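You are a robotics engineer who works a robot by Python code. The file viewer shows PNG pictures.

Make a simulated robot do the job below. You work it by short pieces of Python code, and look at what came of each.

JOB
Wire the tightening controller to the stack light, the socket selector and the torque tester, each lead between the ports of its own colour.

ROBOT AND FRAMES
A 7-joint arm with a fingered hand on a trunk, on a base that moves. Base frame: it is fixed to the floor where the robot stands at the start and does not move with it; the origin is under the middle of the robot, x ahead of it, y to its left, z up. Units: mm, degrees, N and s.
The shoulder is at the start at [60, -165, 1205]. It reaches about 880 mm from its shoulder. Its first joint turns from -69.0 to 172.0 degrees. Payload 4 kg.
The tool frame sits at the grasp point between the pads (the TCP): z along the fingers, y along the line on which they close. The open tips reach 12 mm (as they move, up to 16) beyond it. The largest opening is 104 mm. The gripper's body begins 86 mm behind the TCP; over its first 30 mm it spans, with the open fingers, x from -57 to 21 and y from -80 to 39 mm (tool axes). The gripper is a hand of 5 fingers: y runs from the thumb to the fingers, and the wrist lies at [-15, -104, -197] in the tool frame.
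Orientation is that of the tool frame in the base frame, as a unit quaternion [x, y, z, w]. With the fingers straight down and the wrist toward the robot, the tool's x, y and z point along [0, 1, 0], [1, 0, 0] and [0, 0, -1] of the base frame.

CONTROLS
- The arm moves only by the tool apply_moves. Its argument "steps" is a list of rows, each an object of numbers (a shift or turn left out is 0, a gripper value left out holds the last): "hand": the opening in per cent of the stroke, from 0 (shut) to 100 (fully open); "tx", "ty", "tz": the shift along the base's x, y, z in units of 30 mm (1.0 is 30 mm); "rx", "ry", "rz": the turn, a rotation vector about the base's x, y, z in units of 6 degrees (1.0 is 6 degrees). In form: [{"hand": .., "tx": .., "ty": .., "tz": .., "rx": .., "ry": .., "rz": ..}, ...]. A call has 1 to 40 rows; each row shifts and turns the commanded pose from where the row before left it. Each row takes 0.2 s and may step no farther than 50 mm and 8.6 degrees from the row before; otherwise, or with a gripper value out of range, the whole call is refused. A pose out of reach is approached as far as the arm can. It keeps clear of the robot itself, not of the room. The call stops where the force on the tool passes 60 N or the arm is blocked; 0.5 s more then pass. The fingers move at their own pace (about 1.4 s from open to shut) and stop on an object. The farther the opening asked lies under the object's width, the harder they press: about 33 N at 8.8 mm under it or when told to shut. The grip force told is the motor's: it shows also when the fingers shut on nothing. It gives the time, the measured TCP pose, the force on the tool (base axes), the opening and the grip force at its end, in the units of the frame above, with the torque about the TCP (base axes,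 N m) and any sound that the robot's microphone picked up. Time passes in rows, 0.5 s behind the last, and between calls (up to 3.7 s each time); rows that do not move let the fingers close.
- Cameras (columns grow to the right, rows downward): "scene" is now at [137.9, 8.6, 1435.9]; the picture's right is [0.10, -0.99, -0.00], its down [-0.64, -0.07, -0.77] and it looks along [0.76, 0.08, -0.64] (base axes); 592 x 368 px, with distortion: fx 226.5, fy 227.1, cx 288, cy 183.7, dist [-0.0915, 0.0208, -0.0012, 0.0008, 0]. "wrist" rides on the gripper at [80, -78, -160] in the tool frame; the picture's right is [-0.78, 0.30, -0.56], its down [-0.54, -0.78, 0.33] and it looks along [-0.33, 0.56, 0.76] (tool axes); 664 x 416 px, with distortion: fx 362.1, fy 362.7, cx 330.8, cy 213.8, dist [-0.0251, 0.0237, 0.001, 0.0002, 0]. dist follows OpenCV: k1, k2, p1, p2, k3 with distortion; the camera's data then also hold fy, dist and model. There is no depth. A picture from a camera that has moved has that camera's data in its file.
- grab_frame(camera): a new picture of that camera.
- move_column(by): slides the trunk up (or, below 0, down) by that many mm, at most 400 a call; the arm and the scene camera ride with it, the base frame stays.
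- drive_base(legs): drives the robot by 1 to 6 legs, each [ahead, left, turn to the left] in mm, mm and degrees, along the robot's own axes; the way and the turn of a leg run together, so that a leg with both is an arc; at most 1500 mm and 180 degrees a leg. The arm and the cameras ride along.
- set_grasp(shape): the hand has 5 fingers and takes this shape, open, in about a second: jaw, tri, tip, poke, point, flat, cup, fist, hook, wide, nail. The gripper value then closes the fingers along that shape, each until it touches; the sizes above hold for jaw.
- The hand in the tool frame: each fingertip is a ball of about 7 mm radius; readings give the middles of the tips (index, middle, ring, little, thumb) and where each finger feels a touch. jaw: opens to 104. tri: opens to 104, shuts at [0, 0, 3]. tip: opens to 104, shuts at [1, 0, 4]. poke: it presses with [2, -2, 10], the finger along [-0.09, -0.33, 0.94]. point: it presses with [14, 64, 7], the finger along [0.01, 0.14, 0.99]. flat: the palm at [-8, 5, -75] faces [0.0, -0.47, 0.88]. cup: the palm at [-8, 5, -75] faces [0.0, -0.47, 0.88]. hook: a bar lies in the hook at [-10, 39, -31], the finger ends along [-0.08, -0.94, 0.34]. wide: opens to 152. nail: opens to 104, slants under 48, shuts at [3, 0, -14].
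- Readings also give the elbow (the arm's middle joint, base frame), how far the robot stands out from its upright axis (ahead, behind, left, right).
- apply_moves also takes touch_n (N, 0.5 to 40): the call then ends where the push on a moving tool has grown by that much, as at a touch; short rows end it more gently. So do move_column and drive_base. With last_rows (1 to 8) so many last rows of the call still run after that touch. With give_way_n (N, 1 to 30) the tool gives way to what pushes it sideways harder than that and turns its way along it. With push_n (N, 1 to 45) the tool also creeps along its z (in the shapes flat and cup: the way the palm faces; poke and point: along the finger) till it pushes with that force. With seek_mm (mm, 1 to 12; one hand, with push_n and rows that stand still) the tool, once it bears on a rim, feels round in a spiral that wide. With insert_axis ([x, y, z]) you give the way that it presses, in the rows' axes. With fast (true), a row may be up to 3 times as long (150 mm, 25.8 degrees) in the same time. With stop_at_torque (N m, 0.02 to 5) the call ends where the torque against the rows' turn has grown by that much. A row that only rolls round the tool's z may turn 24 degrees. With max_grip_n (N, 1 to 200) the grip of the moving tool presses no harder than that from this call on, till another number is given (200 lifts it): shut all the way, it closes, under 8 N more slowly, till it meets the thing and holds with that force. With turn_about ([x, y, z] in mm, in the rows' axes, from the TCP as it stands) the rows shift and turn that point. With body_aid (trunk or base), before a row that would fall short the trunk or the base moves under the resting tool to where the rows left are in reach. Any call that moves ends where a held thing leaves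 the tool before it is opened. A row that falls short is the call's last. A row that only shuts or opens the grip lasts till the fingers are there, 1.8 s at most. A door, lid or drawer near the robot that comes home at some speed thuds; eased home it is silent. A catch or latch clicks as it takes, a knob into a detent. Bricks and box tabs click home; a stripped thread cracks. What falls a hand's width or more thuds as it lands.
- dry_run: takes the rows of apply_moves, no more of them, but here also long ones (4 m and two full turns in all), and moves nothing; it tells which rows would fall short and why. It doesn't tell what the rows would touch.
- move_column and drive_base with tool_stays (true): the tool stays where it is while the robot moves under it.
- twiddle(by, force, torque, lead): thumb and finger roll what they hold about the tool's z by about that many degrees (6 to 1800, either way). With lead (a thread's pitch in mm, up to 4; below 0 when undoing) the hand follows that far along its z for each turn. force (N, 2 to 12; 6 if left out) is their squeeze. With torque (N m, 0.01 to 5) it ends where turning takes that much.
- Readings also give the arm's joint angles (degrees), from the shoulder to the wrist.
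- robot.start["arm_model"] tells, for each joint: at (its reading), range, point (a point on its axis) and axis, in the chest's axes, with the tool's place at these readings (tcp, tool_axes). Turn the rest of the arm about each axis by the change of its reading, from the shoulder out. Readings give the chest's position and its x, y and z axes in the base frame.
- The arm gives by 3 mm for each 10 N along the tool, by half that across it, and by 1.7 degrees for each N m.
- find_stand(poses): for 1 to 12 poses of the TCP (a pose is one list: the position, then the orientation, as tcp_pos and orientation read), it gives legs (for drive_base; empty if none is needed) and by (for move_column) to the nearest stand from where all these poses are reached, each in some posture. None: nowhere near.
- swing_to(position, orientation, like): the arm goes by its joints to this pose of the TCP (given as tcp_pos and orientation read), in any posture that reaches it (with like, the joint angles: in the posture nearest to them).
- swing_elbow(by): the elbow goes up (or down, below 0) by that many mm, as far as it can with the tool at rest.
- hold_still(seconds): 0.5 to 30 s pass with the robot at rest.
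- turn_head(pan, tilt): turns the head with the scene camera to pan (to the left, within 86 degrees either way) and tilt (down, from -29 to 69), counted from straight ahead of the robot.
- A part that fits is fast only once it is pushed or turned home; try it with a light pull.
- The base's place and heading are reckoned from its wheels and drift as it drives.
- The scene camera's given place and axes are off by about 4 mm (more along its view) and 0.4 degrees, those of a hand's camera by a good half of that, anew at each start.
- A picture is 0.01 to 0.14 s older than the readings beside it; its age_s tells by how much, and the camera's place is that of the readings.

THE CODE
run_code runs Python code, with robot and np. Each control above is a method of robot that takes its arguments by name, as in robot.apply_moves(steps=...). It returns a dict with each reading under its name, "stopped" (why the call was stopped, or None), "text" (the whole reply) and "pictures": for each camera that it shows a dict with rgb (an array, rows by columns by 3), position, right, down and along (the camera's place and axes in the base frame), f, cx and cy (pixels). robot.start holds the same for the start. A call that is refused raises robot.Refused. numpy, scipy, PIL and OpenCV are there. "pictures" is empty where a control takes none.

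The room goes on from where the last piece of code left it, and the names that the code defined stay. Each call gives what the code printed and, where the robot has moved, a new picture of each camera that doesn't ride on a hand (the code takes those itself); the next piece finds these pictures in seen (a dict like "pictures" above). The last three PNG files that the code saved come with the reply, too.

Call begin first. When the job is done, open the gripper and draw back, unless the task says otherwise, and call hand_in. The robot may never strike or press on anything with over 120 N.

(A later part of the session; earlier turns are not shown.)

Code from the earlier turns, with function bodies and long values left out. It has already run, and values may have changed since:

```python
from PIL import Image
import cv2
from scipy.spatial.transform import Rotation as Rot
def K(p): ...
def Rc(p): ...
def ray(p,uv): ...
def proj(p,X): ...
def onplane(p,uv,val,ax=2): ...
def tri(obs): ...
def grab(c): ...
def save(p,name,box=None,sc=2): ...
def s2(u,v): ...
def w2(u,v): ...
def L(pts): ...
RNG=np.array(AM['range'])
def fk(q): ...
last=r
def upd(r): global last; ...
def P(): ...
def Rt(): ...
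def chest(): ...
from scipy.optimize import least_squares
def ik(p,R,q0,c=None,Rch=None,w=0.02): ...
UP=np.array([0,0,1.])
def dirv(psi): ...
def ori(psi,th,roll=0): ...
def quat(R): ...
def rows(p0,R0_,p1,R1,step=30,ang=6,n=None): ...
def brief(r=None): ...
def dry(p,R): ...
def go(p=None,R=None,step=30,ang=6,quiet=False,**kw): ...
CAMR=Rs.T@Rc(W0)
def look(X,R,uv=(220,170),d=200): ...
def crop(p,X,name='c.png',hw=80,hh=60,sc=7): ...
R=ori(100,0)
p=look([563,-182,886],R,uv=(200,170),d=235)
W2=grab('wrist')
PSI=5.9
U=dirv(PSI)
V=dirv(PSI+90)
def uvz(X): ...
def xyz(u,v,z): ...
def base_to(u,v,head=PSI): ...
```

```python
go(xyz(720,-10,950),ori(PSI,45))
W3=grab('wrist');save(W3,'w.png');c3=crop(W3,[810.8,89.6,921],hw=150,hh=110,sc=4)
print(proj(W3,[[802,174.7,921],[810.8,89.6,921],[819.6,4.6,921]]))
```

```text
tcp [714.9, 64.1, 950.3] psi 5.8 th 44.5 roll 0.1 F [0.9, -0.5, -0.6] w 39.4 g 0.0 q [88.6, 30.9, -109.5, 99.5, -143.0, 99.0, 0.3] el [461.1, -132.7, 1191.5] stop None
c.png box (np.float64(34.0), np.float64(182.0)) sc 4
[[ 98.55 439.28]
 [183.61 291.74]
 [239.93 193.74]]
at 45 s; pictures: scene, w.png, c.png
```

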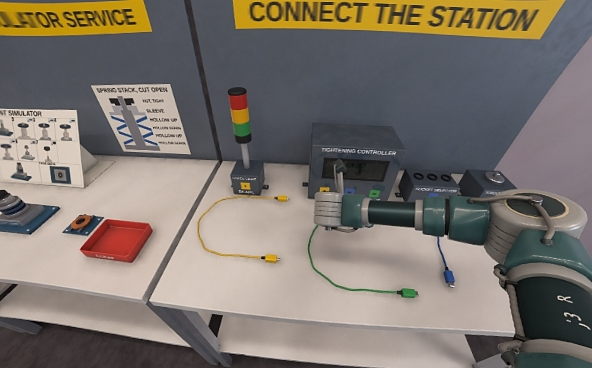

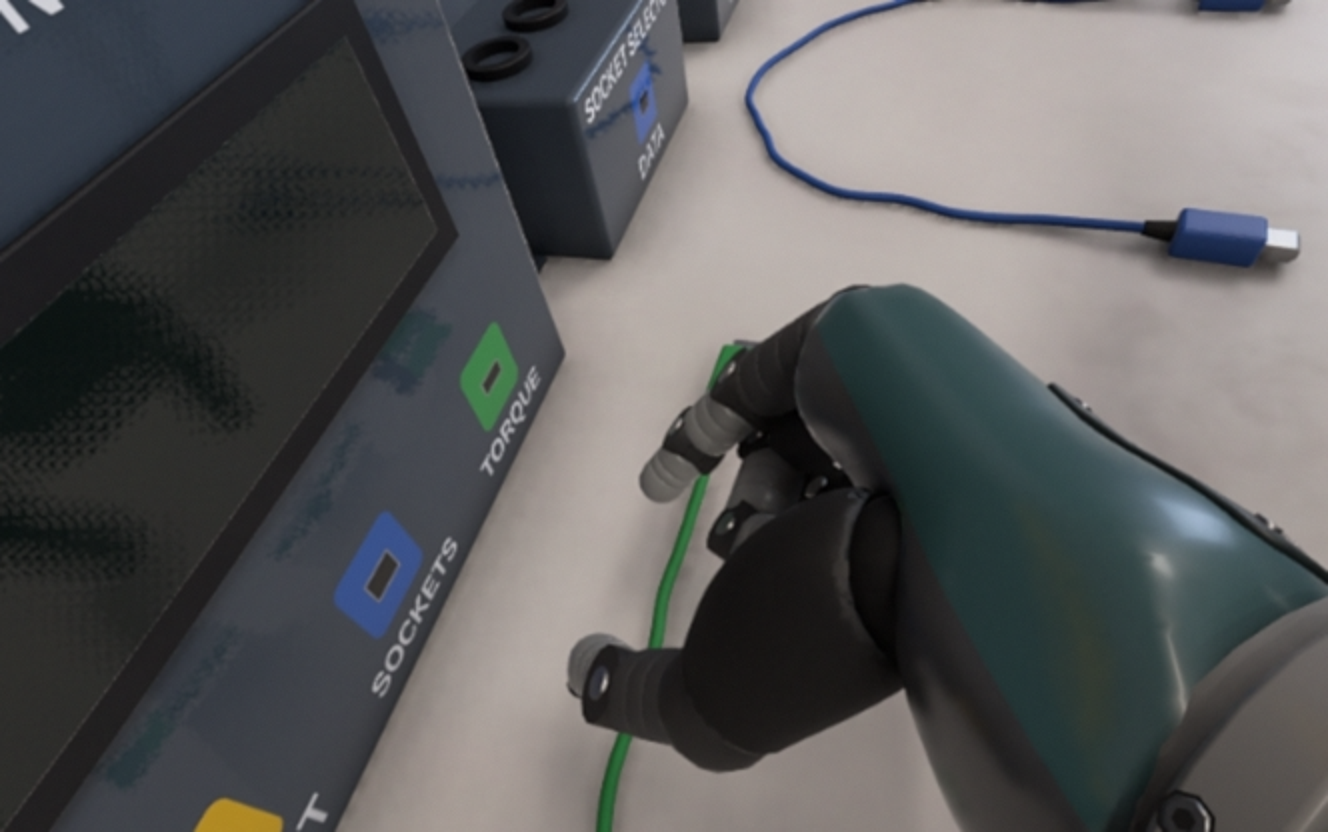

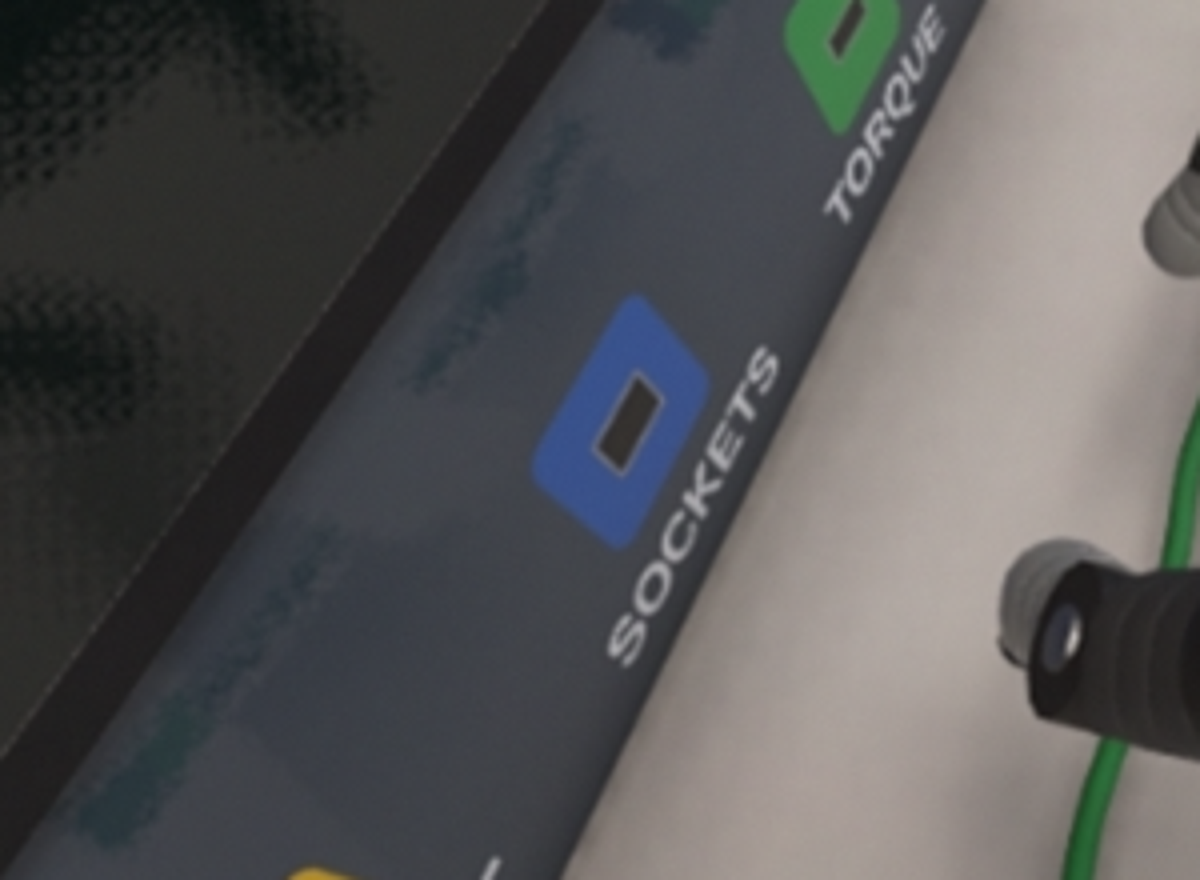

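```python
def shot():
    p=grab('wrist');p['tcp']=P();p['R']=Rt();p['tips']=np.array(last['fingertips']);return p
views=[]
W3['tcp']=P();W3['R']=Rt();views.append(W3)
plan=[((720,60,950),(PSI,45)),((770,40,935),(PSI,45)),((700,40,960),(PSI,60)),((680,30,960),(40,45)),((690,-20,960),(60,30)),((700,-80,950),(80,20)),((680,-80,950),(100,0)),((660,-30,990),(80,0)),((690,20,980),(45,20))]
for (a,o) in plan:
    r=go(xyz(*a),ori(*o),quiet=True)
    if r['stopped']: brief();break
    p=shot();views.append(p)
    print(uvz(P()),Rt().T@(p['position']-P()),np.degrees(Rot.from_matrix(CAMR.T@Rt().T@Rc(p)).as_rotvec()))
def sheet(ps,name,cols=3,sc=1):
    rws=(len(ps)+cols-1)//cols;h,w=ps[0].shape[:2]
    im=Image.new('RGB',(w*cols,h*rws))
    for i,a in enumerate(ps): im.paste(Image.fromarray(a),((i%cols)*w,(i//cols)*h))
    im.resize((int(im.width*sc),int(im.height*sc)),Image.BICUBIC).save(name)
sheet([v['rgb'] for v in views[1:]],'sheet.png',3,0.8)
```

```text
[720.42  57.45 949.4 ] [  79.74  -79.19 -158.45] [-0.11 -0.02  0.17]
[773.44  42.22 931.9 ] [  80.36  -79.32 -161.05] [-0.03  0.02  0.05]
[701.01  40.86 962.4 ] [  79.18  -77.91 -160.06] [-0.03 -0.09  0.06]
[677.29  29.23 961.  ] [  78.99  -76.18 -161.55] [ 0.   -0.13  0.07]
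[690.19 -20.05 960.  ] [  80.77  -78.99 -159.32] [-0.02 -0.05  0.1 ]
[701.41 -80.83 951.6 ] [  79.92  -79.56 -158.51] [-0.13 -0.09  0.22]
[678.71 -77.68 948.6 ] [  78.63  -76.96 -159.58] [-0.16 -0.12  0.06]
[659.18 -30.32 989.8 ] [  79.81  -77.57 -158.72] [-0.09  0.06  0.07]
[690.44  19.33 980.6 ] [  80.22  -77.75 -160.44] [-0.03 -0.07 -0.  ]
at 57 s; pictures: scene, sheet.png
```

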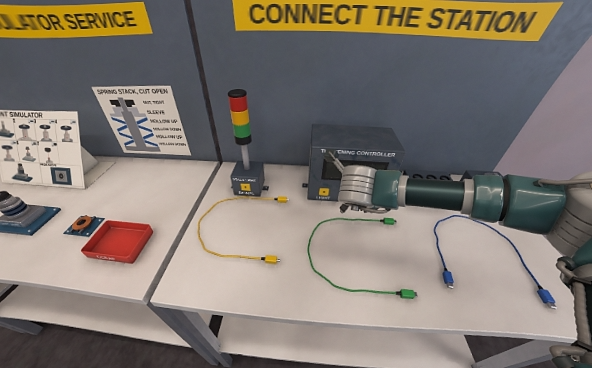

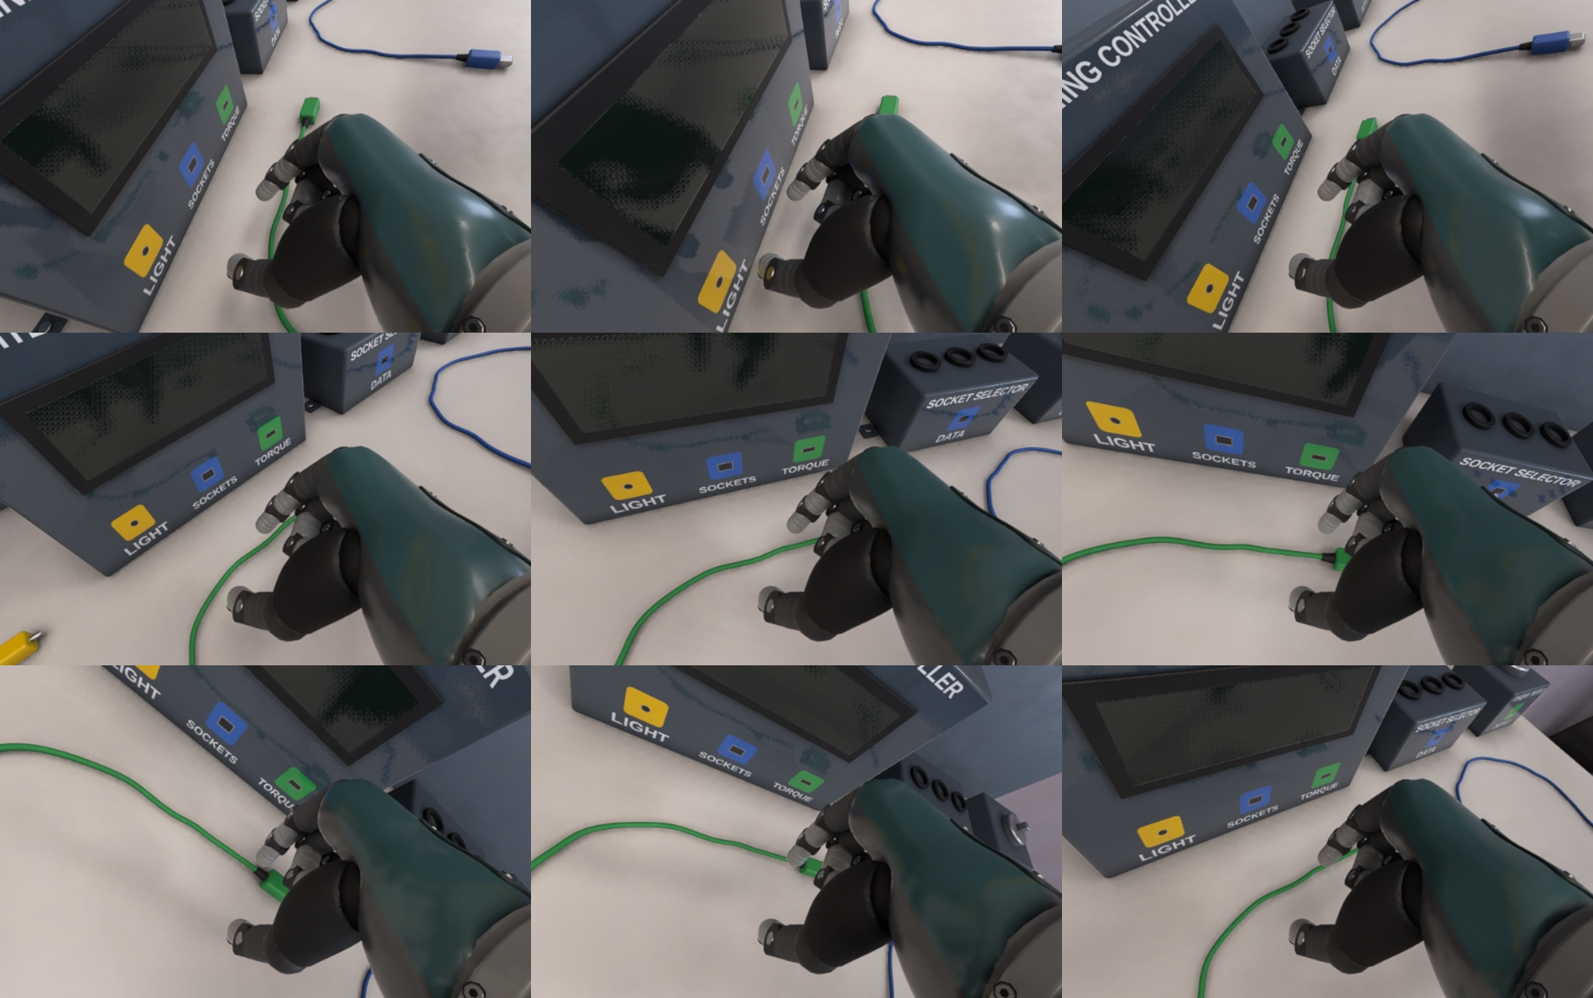

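```python
from scipy import ndimage as ndi
def rectify(p,C,e1,e2,half=30,res=0.2):
    g=np.arange(-half,half+1e-6,res);A,B=np.meshgrid(g,g)
    X=C+A[...,None]*e1+B[...,None]*e2
    uv=proj(p,X.reshape(-1,3)).reshape(len(g),len(g),2).astype(np.float32)
    return cv2.remap(p['rgb'],uv[...,0],uv[...,1],cv2.INTER_CUBIC),g,uv
def score(im,col):
    a=im.astype(float);r,g,b=a[...,0],a[...,1],a[...,2]
    return {'Y':(r+g)/2-b,'G':g-(r+b)/2,'B':b-(r+g)/2}[col]
def findport(p,C,col,half=30,ret=False):
    im,g,uv=rectify(p,np.array(C,float),-V,-UP,half)
    s=ndi.gaussian_filter(score(im,col),1.5)
    hi=np.percentile(s,90);lo=np.percentile(s,30)
    if hi-lo<15: return None
    m=s>(hi+lo)/2;lab,n=ndi.label(m);k=np.argmax(np.bincount(lab.ravel())[1:])+1
    m=lab==k;f=ndi.binary_fill_holes(m)
    ys,xs=np.nonzero(f);res=g[1]-g[0]
    w=np.median(f.sum(1)[f.any(1)])*res;h=np.median(f.sum(0)[f.any(0)])*res
    c=np.array([np.interp(xs.mean(),range(len(g)),g),np.interp(ys.mean(),range(len(g)),g)])
    hole=f&~m;lab,n=ndi.label(hole)
    if n==0: return None
    hole=lab==np.argmax(np.bincount(lab.ravel())[1:])+1;yh,xh=np.nonzero(hole)
    ch=np.array([np.interp(xh.mean(),range(len(g)),g),np.interp(yh.mean(),range(len(g)),g)])
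    X=C-c[0]*V-c[1]*UP;Xh=C-ch[0]*V-ch[1]*UP
    return dict(uv=proj(p,X)[0],uvh=proj(p,Xh)[0],w=w,h=h,c=c,ch=ch,hw=hole.sum(1).max()*res,hh=hole.sum(0).max()*res,im=im,X=X,Xh=Xh)
PORT={'Y':np.array([802,174.7,921.]),'B':np.array([810.8,89.6,921.]),'G':np.array([819.6,4.6,921.])}
obs=[];ims=[]
for i,v in enumerate(views):
    for c in 'YBG':
        u=proj(v,PORT[c])[0]
        if not(25<u[0]<640 and 25<u[1]<392): continue
        d=findport(v,PORT[c],c)
        if d is None: continue
        print(i,c,d['c'],d['ch']-d['c'],round(d['w'],1),round(d['h'],1),round(d['hw'],1),round(d['hh'],1))
        obs.append((i,c,d['uv'],d['uvh']));ims.append(d['im'])
sheet(ims,'sheet.png',7,0.7)
```

```text
0 B [5.35 3.92] [0.06 0.63] 33.6 34.0 15.4 11.8
0 G [7.84 2.02] [0.32 0.52] 33.2 33.6 14.8 7.2
1 Y [5.47 6.05] [0.13 0.53] 34.0 34.0 7.8 8.0
1 B [8.5  4.07] [0.33 0.62] 33.4 33.8 15.0 11.8
1 G [10.05  2.29] [0.45 0.54] 33.0 33.6 14.2 7.0
2 Y [ 5.38 11.41] [0.27 0.74] 35.0 35.4 8.4 8.4
2 B [11.6   8.36] [0.53 0.88] 34.2 34.8 15.8 12.2
2 G [14.38  5.56] [1.46 0.81] 31.6 34.6 14.0 7.2
3 Y [3.37 1.52] [-0.04  0.28] 33.4 33.4 7.8 7.8
3 B [5.34 0.13] [0.18 0.4 ] 33.0 33.4 15.0 11.6
3 G [ 6.27 -1.22] [0.4  0.46] 32.8 33.2 14.4 7.0
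4 Y [3.19 2.35] [-0.09  0.37] 33.8 33.6 7.6 7.6
4 B [6.02 0.85] [-0.07  0.38] 33.4 33.6 15.2 11.4
4 G [ 7.62 -0.79] [0.14 0.56] 33.0 33.8 14.6 7.0
5 Y [-2.6   5.76] [-0.27  0.38] 34.2 34.0 8.0 8.0
5 B [1.05 3.72] [0.03 0.38] 33.6 33.8 15.4 11.6
5 G [3.35 1.6 ] [0.17 0.42] 33.0 33.4 15.2 7.4
6 Y [-6.42  9.28] [-0.39  0.38] 34.6 34.2 8.0 8.0
6 B [-1.48  7.65] [-0.26  0.45] 34.0 34.0 15.4 11.8
6 G [2.27 6.09] [0.03 0.38] 33.6 33.8 15.2 7.6
7 B [0.43 4.31] [-0.05  0.34] 33.6 33.8 15.4 11.6
7 G [3.22 2.74] [0.04 0.41] 33.2 33.6 15.2 7.4
8 Y [1.07 7.65] [-0.12  0.37] 34.0 34.0 7.8 7.8
8 B [4.3  6.14] [0.15 0.49] 33.6 33.8 15.2 11.8
8 G [6.72 4.73] [0.18 0.45] 33.2 33.6 14.8 7.4
9 Y [1.63 6.97] [-0.08  0.58] 33.8 34.0 7.6 7.6
9 B [4.78 4.7 ] [0.18 0.68] 33.4 33.8 15.0 11.6
9 G [6.6  2.56] [0.38 0.61] 33.0 33.6 14.4 7.0
at 57 s; pictures: sheet.png
```

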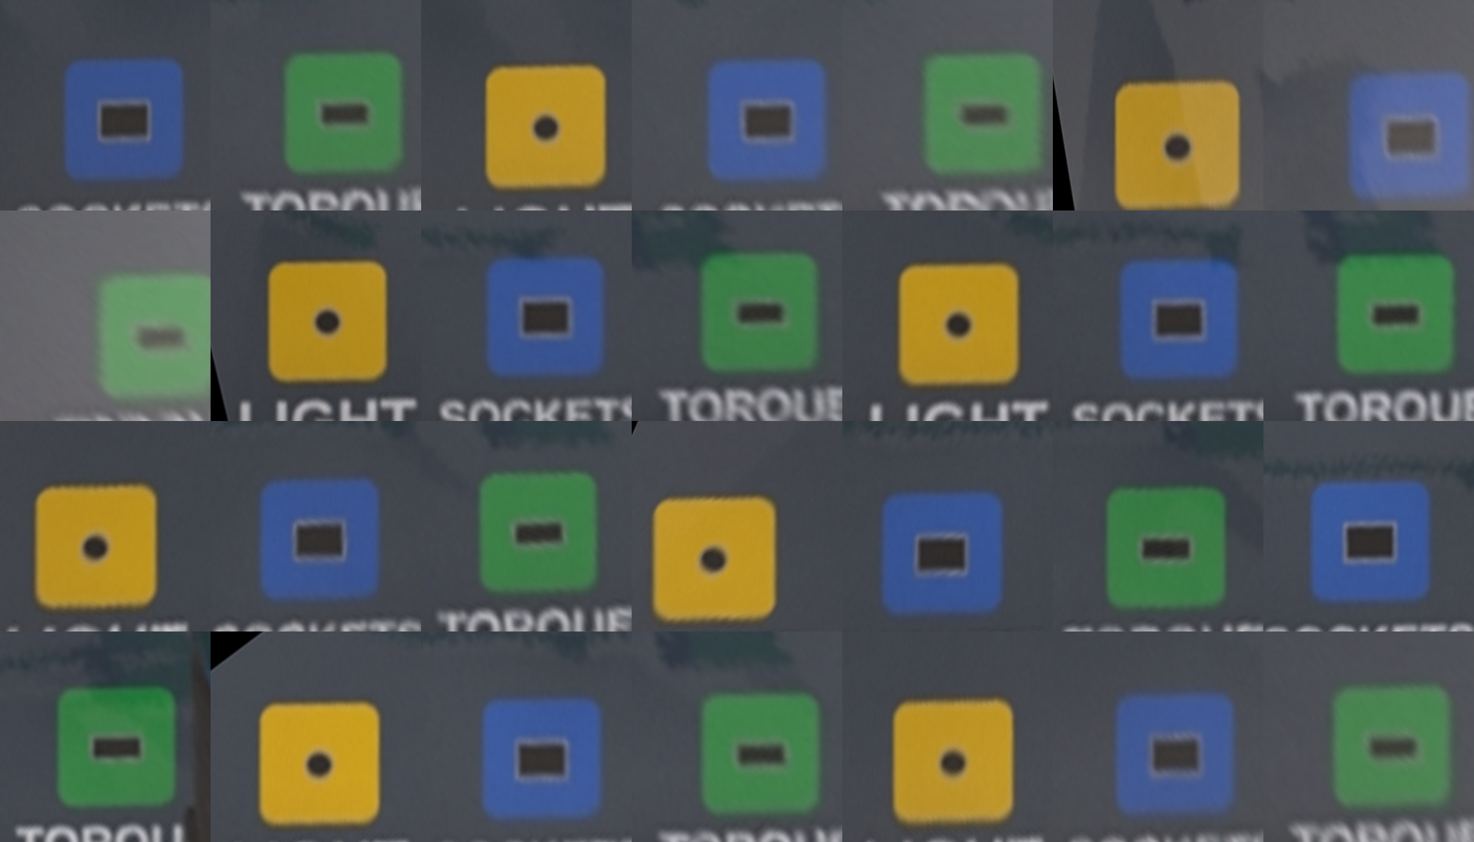

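```python
def corr(p,x):
    q=dict(p);R=Rc(p);R2=R@Rot.from_rotvec(np.radians(x[3:6])).as_matrix()
    q['position']=np.array(p['position'])+R@x[:3];q['right'],q['down'],q['along']=R2.T;return q
def fromtcp(p):
    q=dict(p);q['position']=p['tcp']+p['R']@np.array([80,-78,-160.]);q['right'],q['down'],q['along']=(p['R']@CAMR).T;return q
for mode in ('cam','tcp'):
  vs=views if mode=='cam' else [fromtcp(v) for v in views]
  def f(x):
    o=[]
    for i,c,uv,uvh in obs:
        if i==2 and c=='G': continue
        k='YBG'.index(c);o+=list(proj(corr(vs[i],x),x[6+3*k:9+3*k])[0]-uv)
    return np.r_[o,x[:3]/2.5*.5,x[3:6]/.25*.5]
  s=least_squares(f,np.r_[np.zeros(6),PORT['Y'],PORT['B'],PORT['G']])
  print(mode,s.x[:6],'rms',np.sqrt(np.mean(s.fun[:-6]**2)));Q=s.x[6:].reshape(3,3);print(np.array([uvz(q) for q in Q]))
  print(np.degrees(np.arctan2((Q[2]-Q[0])[0],-(Q[2]-Q[0])[1])))
  if mode=='cam': CX=s.x[:6].copy();Qc=Q.copy();print(s.fun[:-6].reshape(-1,2).T)
```

```text
cam [ 1.65 -1.57  4.89 -0.34  0.06  0.21] rms 0.9821445589851389
[[807.07  85.35 923.77]
 [807.26   1.15 924.63]
 [807.94 -82.56 924.9 ]]
6.19593520884378
[[-0.55 -0.67 -0.78 -0.37 -0.29 -0.78 -0.31  1.48  1.02  0.79 -1.46 -1.73 -1.63  1.7   1.39  1.18 -0.18  0.16  0.51  0.33  0.11 -1.28 -0.6  -0.57
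   1.21  1.    0.56]
 [ 0.74  0.7  -0.35 -0.9  -1.23 -0.69 -0.13 -0.51 -0.71 -0.81  1.82  1.68  1.64  0.11  0.35  0.66 -1.51 -1.46 -1.41  0.55  0.66 -0.5  -0.45 -0.66
   1.2   1.1   0.96]]
tcp [0.1  2.65 0.48 0.26 0.28 0.19] rms 0.7963097252372603
[[806.81  88.   923.94]
 [807.23   2.96 925.03]
 [808.17 -82.2  925.7 ]]
6.357339689407305
at 57 s; pictures: none, as the robot has not moved
```

```python
for k,c in enumerate('YBG'): PORT[c]=Qc[k].copy()
def bestik(p,R,c,n=6,seed=0):
    rg=np.random.default_rng(seed);out=[]
    starts=[[95,40,-110,100,-130,80,40],[95,20,-90,90,-100,100,70],[100,60,-90,100,-160,100,90]]
    for q0 in starts:
        q,e,pts=ik(p,R,q0,c=np.array(c,float),Rch=np.eye(3),w=0.005)
        out.append((round(e,1),-min(np.min(q-RNG[:,0]),np.min(RNG[:,1]-q)),q,pts))
    out.sort(key=lambda a:a[:2]);return out[0]
for th in (40,):
  for dz in (0,200):
    for dx in (400,480):
      for dy in (-500,-350,-200,-50):
        e,m,q,pts=bestik([dx,dy,887],ori(-90,th),[0,0,1205+dz])
        print(th,dz,dx,dy,q.round(),e,round(-m),'elbow',pts[3].round(),'wrist',pts[5].round())
```

```text
40 0 400 -500 [  87.   60. -118.   84. -102.  110.   38.] 0.0 5 elbow [ 241. -452. 1188.] wrist [ 504. -362. 1028.]
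40 0 400 -350 [  87.   48. -116.   93.  -89.  114.   61.] 0.0 1 elbow [ 299. -404. 1182.] wrist [ 504. -212. 1028.]
40 0 400 -200 [  84.   29. -113.   91.  -75.  113.   78.] 0.0 2 elbow [ 362. -313. 1167.] wrist [ 504.  -62. 1028.]
40 0 400 -50 [  81.    7. -109.   77.  -68.  114.   86.] 0.0 1 elbow [ 393. -188. 1146.] wrist [ 504.   88. 1028.]
40 0 480 -500 [  83.   48. -112.   61. -104.  111.   27.] 0.0 4 elbow [ 299. -403. 1168.] wrist [ 584. -362. 1028.]
40 0 480 -350 [  86.   37. -116.   72.  -89.  114.   48.] 0.0 1 elbow [ 339. -355. 1177.] wrist [ 584. -212. 1028.]
40 0 480 -200 [  86.   20. -117.   70.  -76.  114.   63.] 0.0 1 elbow [ 383. -263. 1176.] wrist [ 584.  -62. 1028.]
40 0 480 -50 [  86.   -3. -122.   52.  -62.  114.   66.] 0.0 1 elbow [ 395. -128. 1170.] wrist [ 584.   88. 1028.]
40 200 400 -500 [  59.   41. -111.   49. -105.   91.   33.] 0.0 24 elbow [ 283. -376. 1260.] wrist [ 504. -362. 1028.]
40 200 400 -350 [  60.   33. -111.   62. -101.   98.   52.] 0.0 17 elbow [ 311. -335. 1253.] wrist [ 504. -212. 1028.]
40 200 400 -200 [  58.   18. -107.   60.  -97.  104.   64.] 0.0 11 elbow [ 335. -249. 1226.] wrist [ 504.  -62. 1028.]
40 200 400 -50 [  54.   -5. -103.   38.  -97.  109.   66.] 0.0 6 elbow [ 329. -114. 1205.] wrist [ 504.   88. 1028.]
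40 200 480 -500 [  55.   20. -101.    7. -111.   88.   11.] 10.2 5 elbow [ 323. -264. 1215.] wrist [ 572. -358. 1036.]
40 200 480 -350 [  58.   18. -105.   29. -105.  100.   33.] 0.0 15 elbow [ 335. -251. 1227.] wrist [ 584. -212. 1028.]
40 200 480 -200 [  57.    2. -103.   22. -104.  105.   42.] 0.0 10 elbow [ 341. -155. 1215.] wrist [ 584.  -62. 1028.]
40 200 480 -50 [  55.  -18.  -99.    7. -107.  105.   44.] 22.6 5 elbow [ 317.  -40. 1222.] wrist [ 560.   78. 1049.]
at 57 s; pictures: none, as the robot has not moved
```

```python
go(xyz(600,-10,1020),ori(90,0))
base_to(80,400);brief()
Y2=np.array([531.5,293.4,886]);print(uvz(Y2))
R=ori(96,0);go(np.r_[Y2[:2],1000],R)
go(np.r_[Y2[:2],940]-20*V,R)
A1=shot();save(A1,'w.png');c1=crop(A1,Y2)
for ps in (130,160,186):
    print(ps,dry(np.r_[Y2[:2],940],ori(ps,0)))
```

```text
tcp [598.1, 48.9, 1018.6] psi 90.2 th -0.1 roll 0.4 F [-0.3, -0.2, 0.2] w 39.4 g 0.1 q [114.3, 54.1, -117.6, 122.7, -119.7, 67.1, -98.1] el [365.3, -247.1, 1294.3] stop None
base [34.8, 406.2, 5.8] [ 76.37 400.47   0.  ] None
tcp [570.7, 302.4, 1019.4] psi 90.3 th -0.1 roll 0.2 F [-0.5, 0.2, -0.4] w 39.4 g 0.1 q [114.2, 54.1, -117.6, 122.7, -119.8, 67.1, -98.0] el [342.8, 3.7, 1293.7] stop None
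[558.84 237.21 886.  ]
tcp [532.5, 292.5, 1000.3] psi 95.8 th 0.1 roll -0.1 F [1.7, -0.3, -0.3] w 39.4 g 0.1 q [114.3, 60.4, -118.9, 130.7, -123.4, 65.6, -100.7] el [316.8, -23.2, 1272.6] stop None
tcp [535.2, 271.6, 940.3] psi 96.3 th 0.1 roll 0.1 F [-0.3, -0.1, 0.3] w 39.4 g 0.0 q [106.0, 62.8, -122.9, 128.9, -135.2, 59.8, -98.6] el [311.3, -31.1, 1245.9] stop None
c.png box (np.float64(171.0), np.float64(223.0)) sc 7
130 every row is in reach
fingertips at the last pose, as now bent (base frame): [[552.0, 313.0, 935.0], [535.0, 287.0, 986.0], [542.0, 272.0, 994.0], [548.0, 263.0, 1001.0], [509.0, 277.0, 936.0]]
160 would fall short: row 7, 8 (row 7: joint 7 at its end (1 is at the shoulder); short by 3.0 mm and 8.0 degrees; another posture of the arm reaches the last pose; with body_aid the robot looks for a place from which the rows are in reach)
fingertips at the last pose, as now bent (base frame): [[540.0, 320.0, 935.0], [538.0, 289.0, 986.0], [552.0, 280.0, 994.0], [562.0, 275.0, 1001.0], [521.0, 268.0, 936.0]]
186 would fall short: row 7, 8, 9, 10, 11, 12 (row 7: joint 7 at its end (1 is at the shoulder); short by 2.0 mm and 7.0 degrees; another posture of the arm reaches the last pose; with body_aid the robot looks for a place from which the rows are in reach)
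fingertips at the last pose, as now bent (base frame): [[528.0, 322.0, 935.0], [540.0, 293.0, 986.0], [556.0, 291.0, 994.0], [567.0, 291.0, 1001.0], [534.0, 266.0, 936.0]]
at 65 s; pictures: scene, w.png, c.png
```

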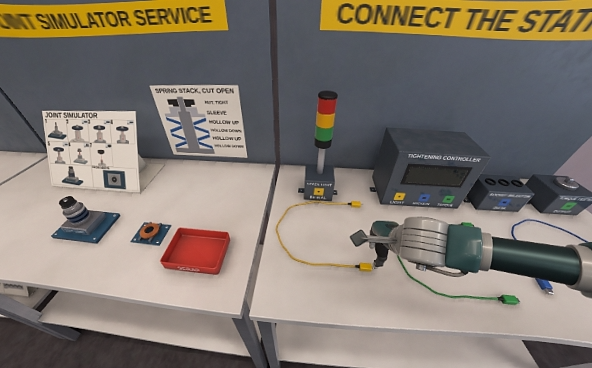

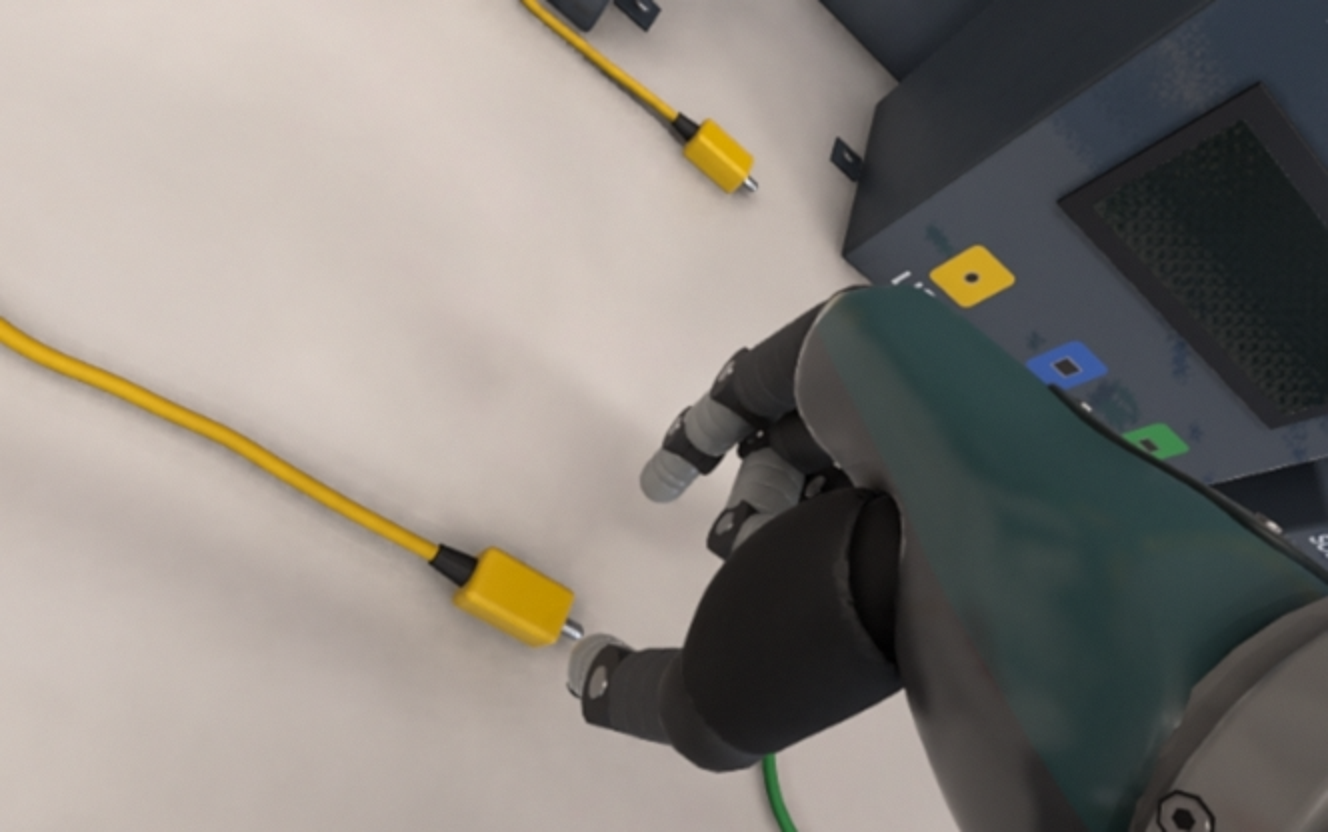

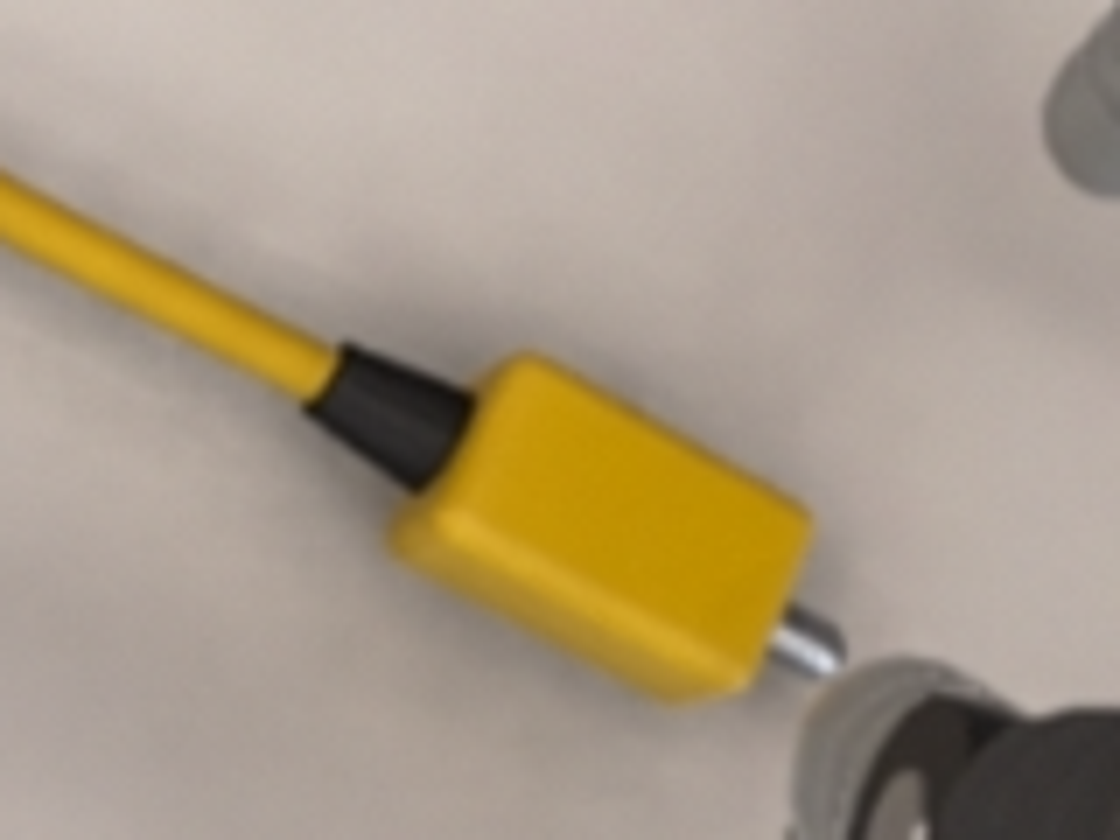

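```python
AV=[A1]
go(xyz(559,170,915),ori(96,0));AV.append(shot())
r=upd(robot.apply_moves(steps=[{'tz':-2/30}]*22,touch_n=2));brief();print(r['fingertips'])
AV.append(shot())
go(P()+[0,0,50])
for o,uv in [((50,20),(200,220)),((0,30),(220,230)),((-30,30),(220,230))]:
    R=ori(*o);p=look(Y2,R,uv=uv,d=240);p[2]=max(p[2],935)
    r=go(p,R)
    if r['stopped']: break
    AV.append(shot())
sheet([v['rgb'] for v in AV],'sheet.png',3,0.8)
```

```text
tcp [539.3, 226.0, 914.1] psi 95.8 th -0.3 roll 0.2 F [1.3, -0.2, 0.1] w 39.4 g 0.1 q [102.1, 70.2, -122.8, 126.5, -137.9, 55.2, -105.2] el [279.3, -54.1, 1223.5] stop None
tcp [538.3, 228.9, 892.6] psi 95.8 th -0.4 roll 0.1 F [-0.1, -0.1, -0.1] w 40.7 g 0.1 q [98.6, 68.9, -123.0, 125.3, -142.0, 53.9, -102.2] el [286.8, -49.7, 1217.7] stop stopped in row 13: the force on the tool changed by as much as was asked; the commanded pose now lies on the row's line, as far along as the tool got
   > stopped in row 13: the force on the tool changed by as much as was asked; the commanded pose now lies on the row's line, as far along as the tool got
[[0.0, 27.1, 3.7], [-9.0, -3.2, -46.9], [-24.5, -7.1, -55.6], [-36.3, -8.3, -62.4], [0.3, -28.8, 3.5]]
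tcp [537.9, 226.9, 941.8] psi 95.8 th -0.4 roll 0.1 F [-0.1, -0.2, 0.3] w 40.8 g 0.1 q [104.7, 71.4, -119.8, 128.0, -132.6, 58.2, -108.7] el [273.9, -55.8, 1228.5] stop None
tcp [474.7, 243.5, 933.7] psi 55.2 th 17.8 roll -0.6 F [0.5, -0.2, 0.7] w 40.8 g 0.1 q [92.4, 71.1, -116.9, 143.7, -151.6, 81.4, -49.4] el [273.6, -55.7, 1203.2] stop None
   > out of reach, approached as far as the arm can: row 9 (row 9: joint 4 at its end (1 is at the shoulder); short by 10.0 mm and 6.0 degrees)
tcp [474.9, 250.5, 932.9] psi 49.6 th 19.1 roll -1.0 F [-0.6, 0.5, 0.5] w 40.8 g 0.0 q [90.5, 66.7, -115.8, 143.8, -151.6, 87.6, -41.3] el [299.4, -41.6, 1202.4] stop None
   > out of reach, approached as far as the arm can: row 2 (row 2: joint 4 at its end (1 is at the shoulder); short by 8.0 mm and 6.0 degrees)
tcp [478.6, 345.7, 936.2] psi -30.2 th 29.8 roll -0.2 F [0.0, 0.6, 1.0] w 40.8 g 0.1 q [88.1, 17.8, -110.9, 108.0, -95.0, 116.5, 48.5] el [451.7, 192.9, 1208.7] stop None
at 76 s; pictures: scene, sheet.png
```

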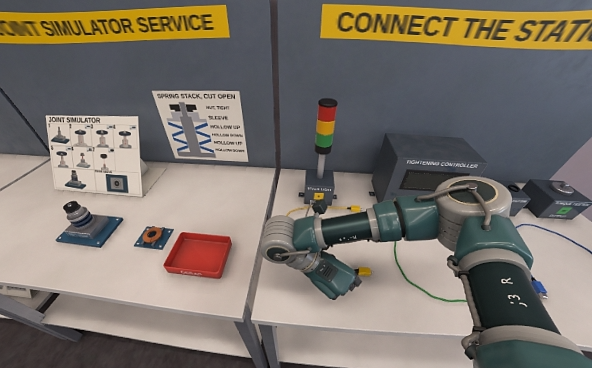

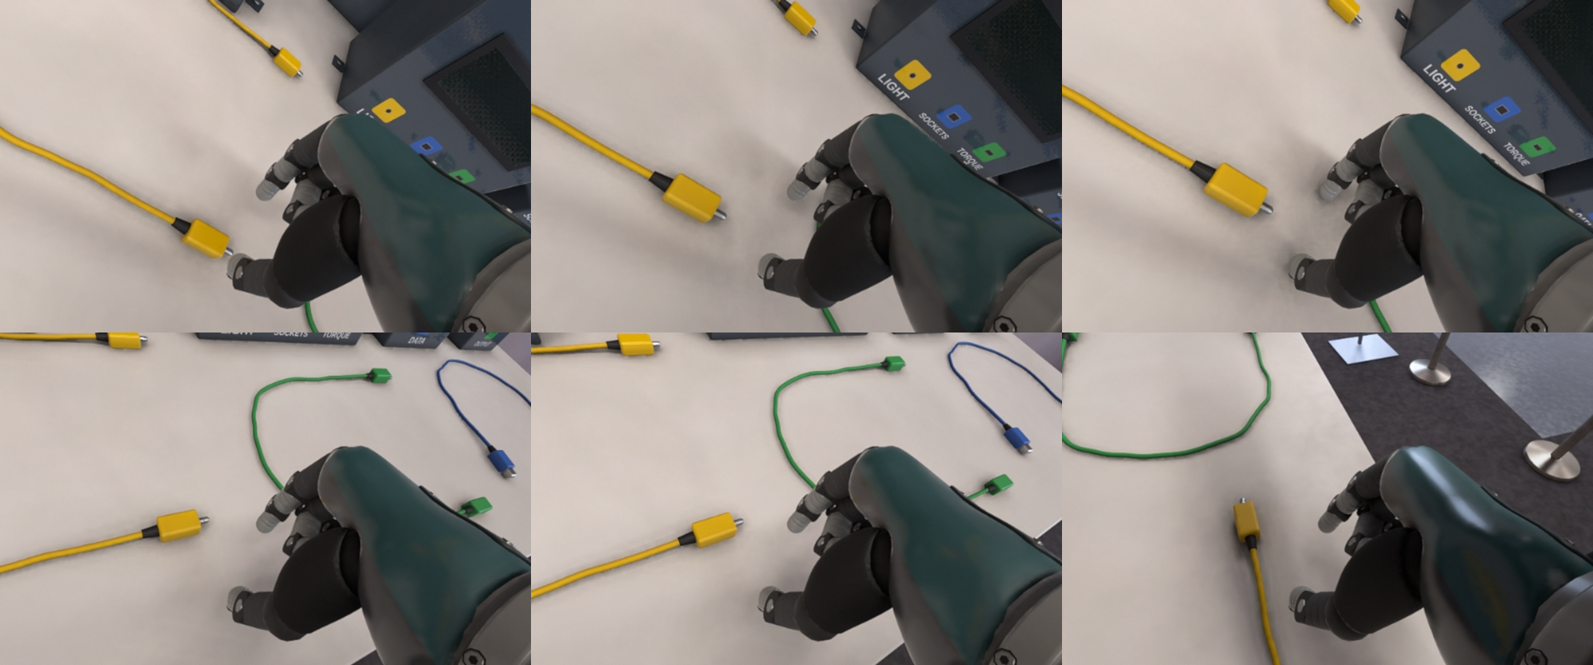

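```python
from scipy.spatial import ConvexHull
from PIL import ImageDraw
ZT=880.5
def go(p=None,R=None,step=30,ang=6,quiet=False,**kw):
    p=P() if p is None else p;R=Rt() if R is None else R
    st=rows(P(),Rt(),p,R,step,ang)
    for i in range(0,len(st),40):
        r=upd(robot.apply_moves(steps=st[i:i+40],**kw))
        if r['stopped'] or 'out of reach' in r['text']: break
    if not quiet or r['stopped'] or 'out of reach' in r['text']: brief(r)
    if 'out of reach' in r['text'] or (r['stopped'] and 'touch_n' not in kw): raise RuntimeError('move fell short')
    return r
def cam(p):
    q=dict(p)
    if 'tcp' in p:
        t=fromtcp(p);q['position']=(np.array(p['position'])+t['position'])/2
    return corr(q,CXm)
def contour(p,X,col,hw=70,S=4):
    u=np.round(proj(p,X)[0]).astype(int);x0,y0=max(0,u[0]-hw),max(0,u[1]-hw)
    im=p['rgb'][y0:u[1]+hw,x0:u[0]+hw]
    im=cv2.resize(im,None,fx=S,fy=S,interpolation=cv2.INTER_CUBIC)
    a=im.astype(float);s=score(im,col)/(a.sum(2)/3+60)*150
    s=ndi.gaussian_filter(s,1.5);hi=np.percentile(s,98.5);lo=np.median(s)
    m=(s>lo+0.42*(hi-lo)).astype(np.uint8)
    dist=np.linalg.norm(np.array(X)-p['position']);k=int(362/dist*8.5*S)|1
    o=cv2.morphologyEx(m,cv2.MORPH_OPEN,cv2.getStructuringElement(cv2.MORPH_ELLIPSE,(k,k)))
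    lab,n=ndi.label(o);cs=ndi.center_of_mass(o,lab,range(1,n+1))
    j=np.argmin([np.hypot(c[1]/S+x0-u[0],c[0]/S+y0-u[1]) for c in cs])+1
    keep=(ndi.distance_transform_edt(lab!=j)<k*0.45)&(m>0)
    lab2,n=ndi.label(keep);keep=lab2==np.bincount(lab2[lab==j]).argmax()
    c=max(cv2.findContours(keep.astype(np.uint8),cv2.RETR_EXTERNAL,cv2.CHAIN_APPROX_NONE)[0],key=len)
    h=cv2.convexHull(c);c=c[:,0].astype(float)
    c=np.array([q for q in c[::3] if cv2.pointPolygonTest(h,(q[0],q[1]),True)<1.0*S*0.7])
    return (c+.5)/S-.5+[x0,y0]
SG=np.array([[a,b,c] for a in(-1,1) for b in(-1,1) for c in(-1,1)],float)
NA=np.radians(np.arange(0,360,1.));NN=np.c_[np.cos(NA),np.sin(NA)]
_i=np.arange(120)+.5;_ph=np.arccos(1-2*_i/120);SPH=np.c_[np.cos(np.pi*(1+5**.5)*_i)*np.sin(_ph),np.sin(np.pi*(1+5**.5)*_i)*np.sin(_ph),np.cos(_ph)]
def boxpts(C,R,d):
    r=d[3];return (C+(SG*(np.array(d[:3])/2-r))@R.T)[:,None,:]+SPH[None]*r
def sdist(p,C,R,d,pts):
    uv=proj(p,boxpts(C,R,d).reshape(-1,3));h=ConvexHull(uv)
    return (pts@h.equations[:,:2].T+h.equations[:,2]).max(1)
def Rp(yaw,pitch=0,roll=0): return Rot.from_euler('ZYX',[yaw,-pitch,roll],degrees=True).as_matrix()
def overlay(p,C,R,d,pts=None,hw=70,sc=5,nose=None):
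    u=np.round(proj(p,C)[0]);box=(int(u[0]-hw),int(u[1]-hw),int(u[0]+hw),int(u[1]+hw))
    im=Image.fromarray(p['rgb']).crop(box).resize((2*hw*sc,2*hw*sc),Image.BICUBIC);dr=ImageDraw.Draw(im)
    T=lambda a:[tuple(q) for q in ((np.array(a)-box[:2]+.5)*sc-.5)]
    uv=proj(p,boxpts(C,R,d).reshape(-1,3));h=ConvexHull(uv);dr.line(T(uv[np.r_[h.vertices,h.vertices[0]]]),fill=(255,0,0))
    if pts is not None:
        for q in T(pts): dr.point(q,fill=(0,255,255))
    if nose is not None:
        l,w,hh=nose
        for x in (d[0]/2,d[0]/2+l):
            if hh is None: ring=[[x,w/2*np.cos(t),w/2*np.sin(t)] for t in np.linspace(0,2*np.pi,20)]
            else: ring=[[x,w/2*a,hh/2*b] for a,b in[(1,1),(1,-1),(-1,-1),(-1,1),(1,1)]]
            dr.line(T(proj(p,C+np.array(ring)@R.T)),fill=(255,0,255))
    return np.array(im)
# mount error from the mean of both pose readings
CXm=np.zeros(6);vs=[cam(v) for v in views]
def f(x):
    o=[]
    for i,c,uv,uvh in obs:
        if i==2 and c=='G': continue
        k='YBG'.index(c);o+=list(proj(corr(vs[i],x),x[6+3*k:9+3*k])[0]-uv)
    return np.r_[o,x[:3]/1.5*1.2,x[3:6]/.15*1.2]
s=least_squares(f,np.r_[np.zeros(6),PORT['Y'],PORT['B'],PORT['G']]);print(s.x[:6],np.sqrt(np.mean(s.fun[:-6]**2)),[uvz(q) for q in s.x[6:].reshape(3,3)])
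CXm=s.x[:6].copy()
cs=[cam(v) for v in AV];ct=[contour(v,Y2+[0,0,3],'Y') for v in cs]
def f(x):
    o=[sdist(v,x[:3]+x[8+3*i:11+3*i],Rp(x[3]),x[4:8],c)*0.3 for i,(v,c) in enumerate(zip(cs,ct))]
    return np.r_[np.concatenate(o),x[8:]/0.7]
s=least_squares(f,np.r_[Y2,-84,32,20,15,2,np.zeros(3*len(cs))],loss='soft_l1',f_scale=0.3,diff_step=1e-4,x_scale=1.0)
x=s.x;print(x[:8],x[8:].reshape(-1,3))
sheet([overlay(v,x[:3]+x[8+3*i:11+3*i],Rp(x[3]),x[4:8],c,sc=4,nose=(10,5.5,None)) for i,(v,c) in enumerate(zip(cs,ct))],'sheet.png')
```

```text
[ 1.41  0.35  0.95 -0.02  0.11  0.03] 0.7496190945756428 [array([806.36,  87.46, 924.69]), array([806.99,   2.61, 925.54]), array([808.34, -82.31, 925.67])]
[524.82 283.48 890.54 -84.14  31.34  17.58  15.34   2.93] [[ 0.66 -0.15 -0.08]
 [-0.12 -0.43  0.23]
 [-0.08  1.25  0.02]
 [-0.4   0.29 -0.29]
 [ 0.9  -0.86  0.1 ]
 [-0.02  0.18 -0.01]]
at 76 s; pictures: sheet.png
```

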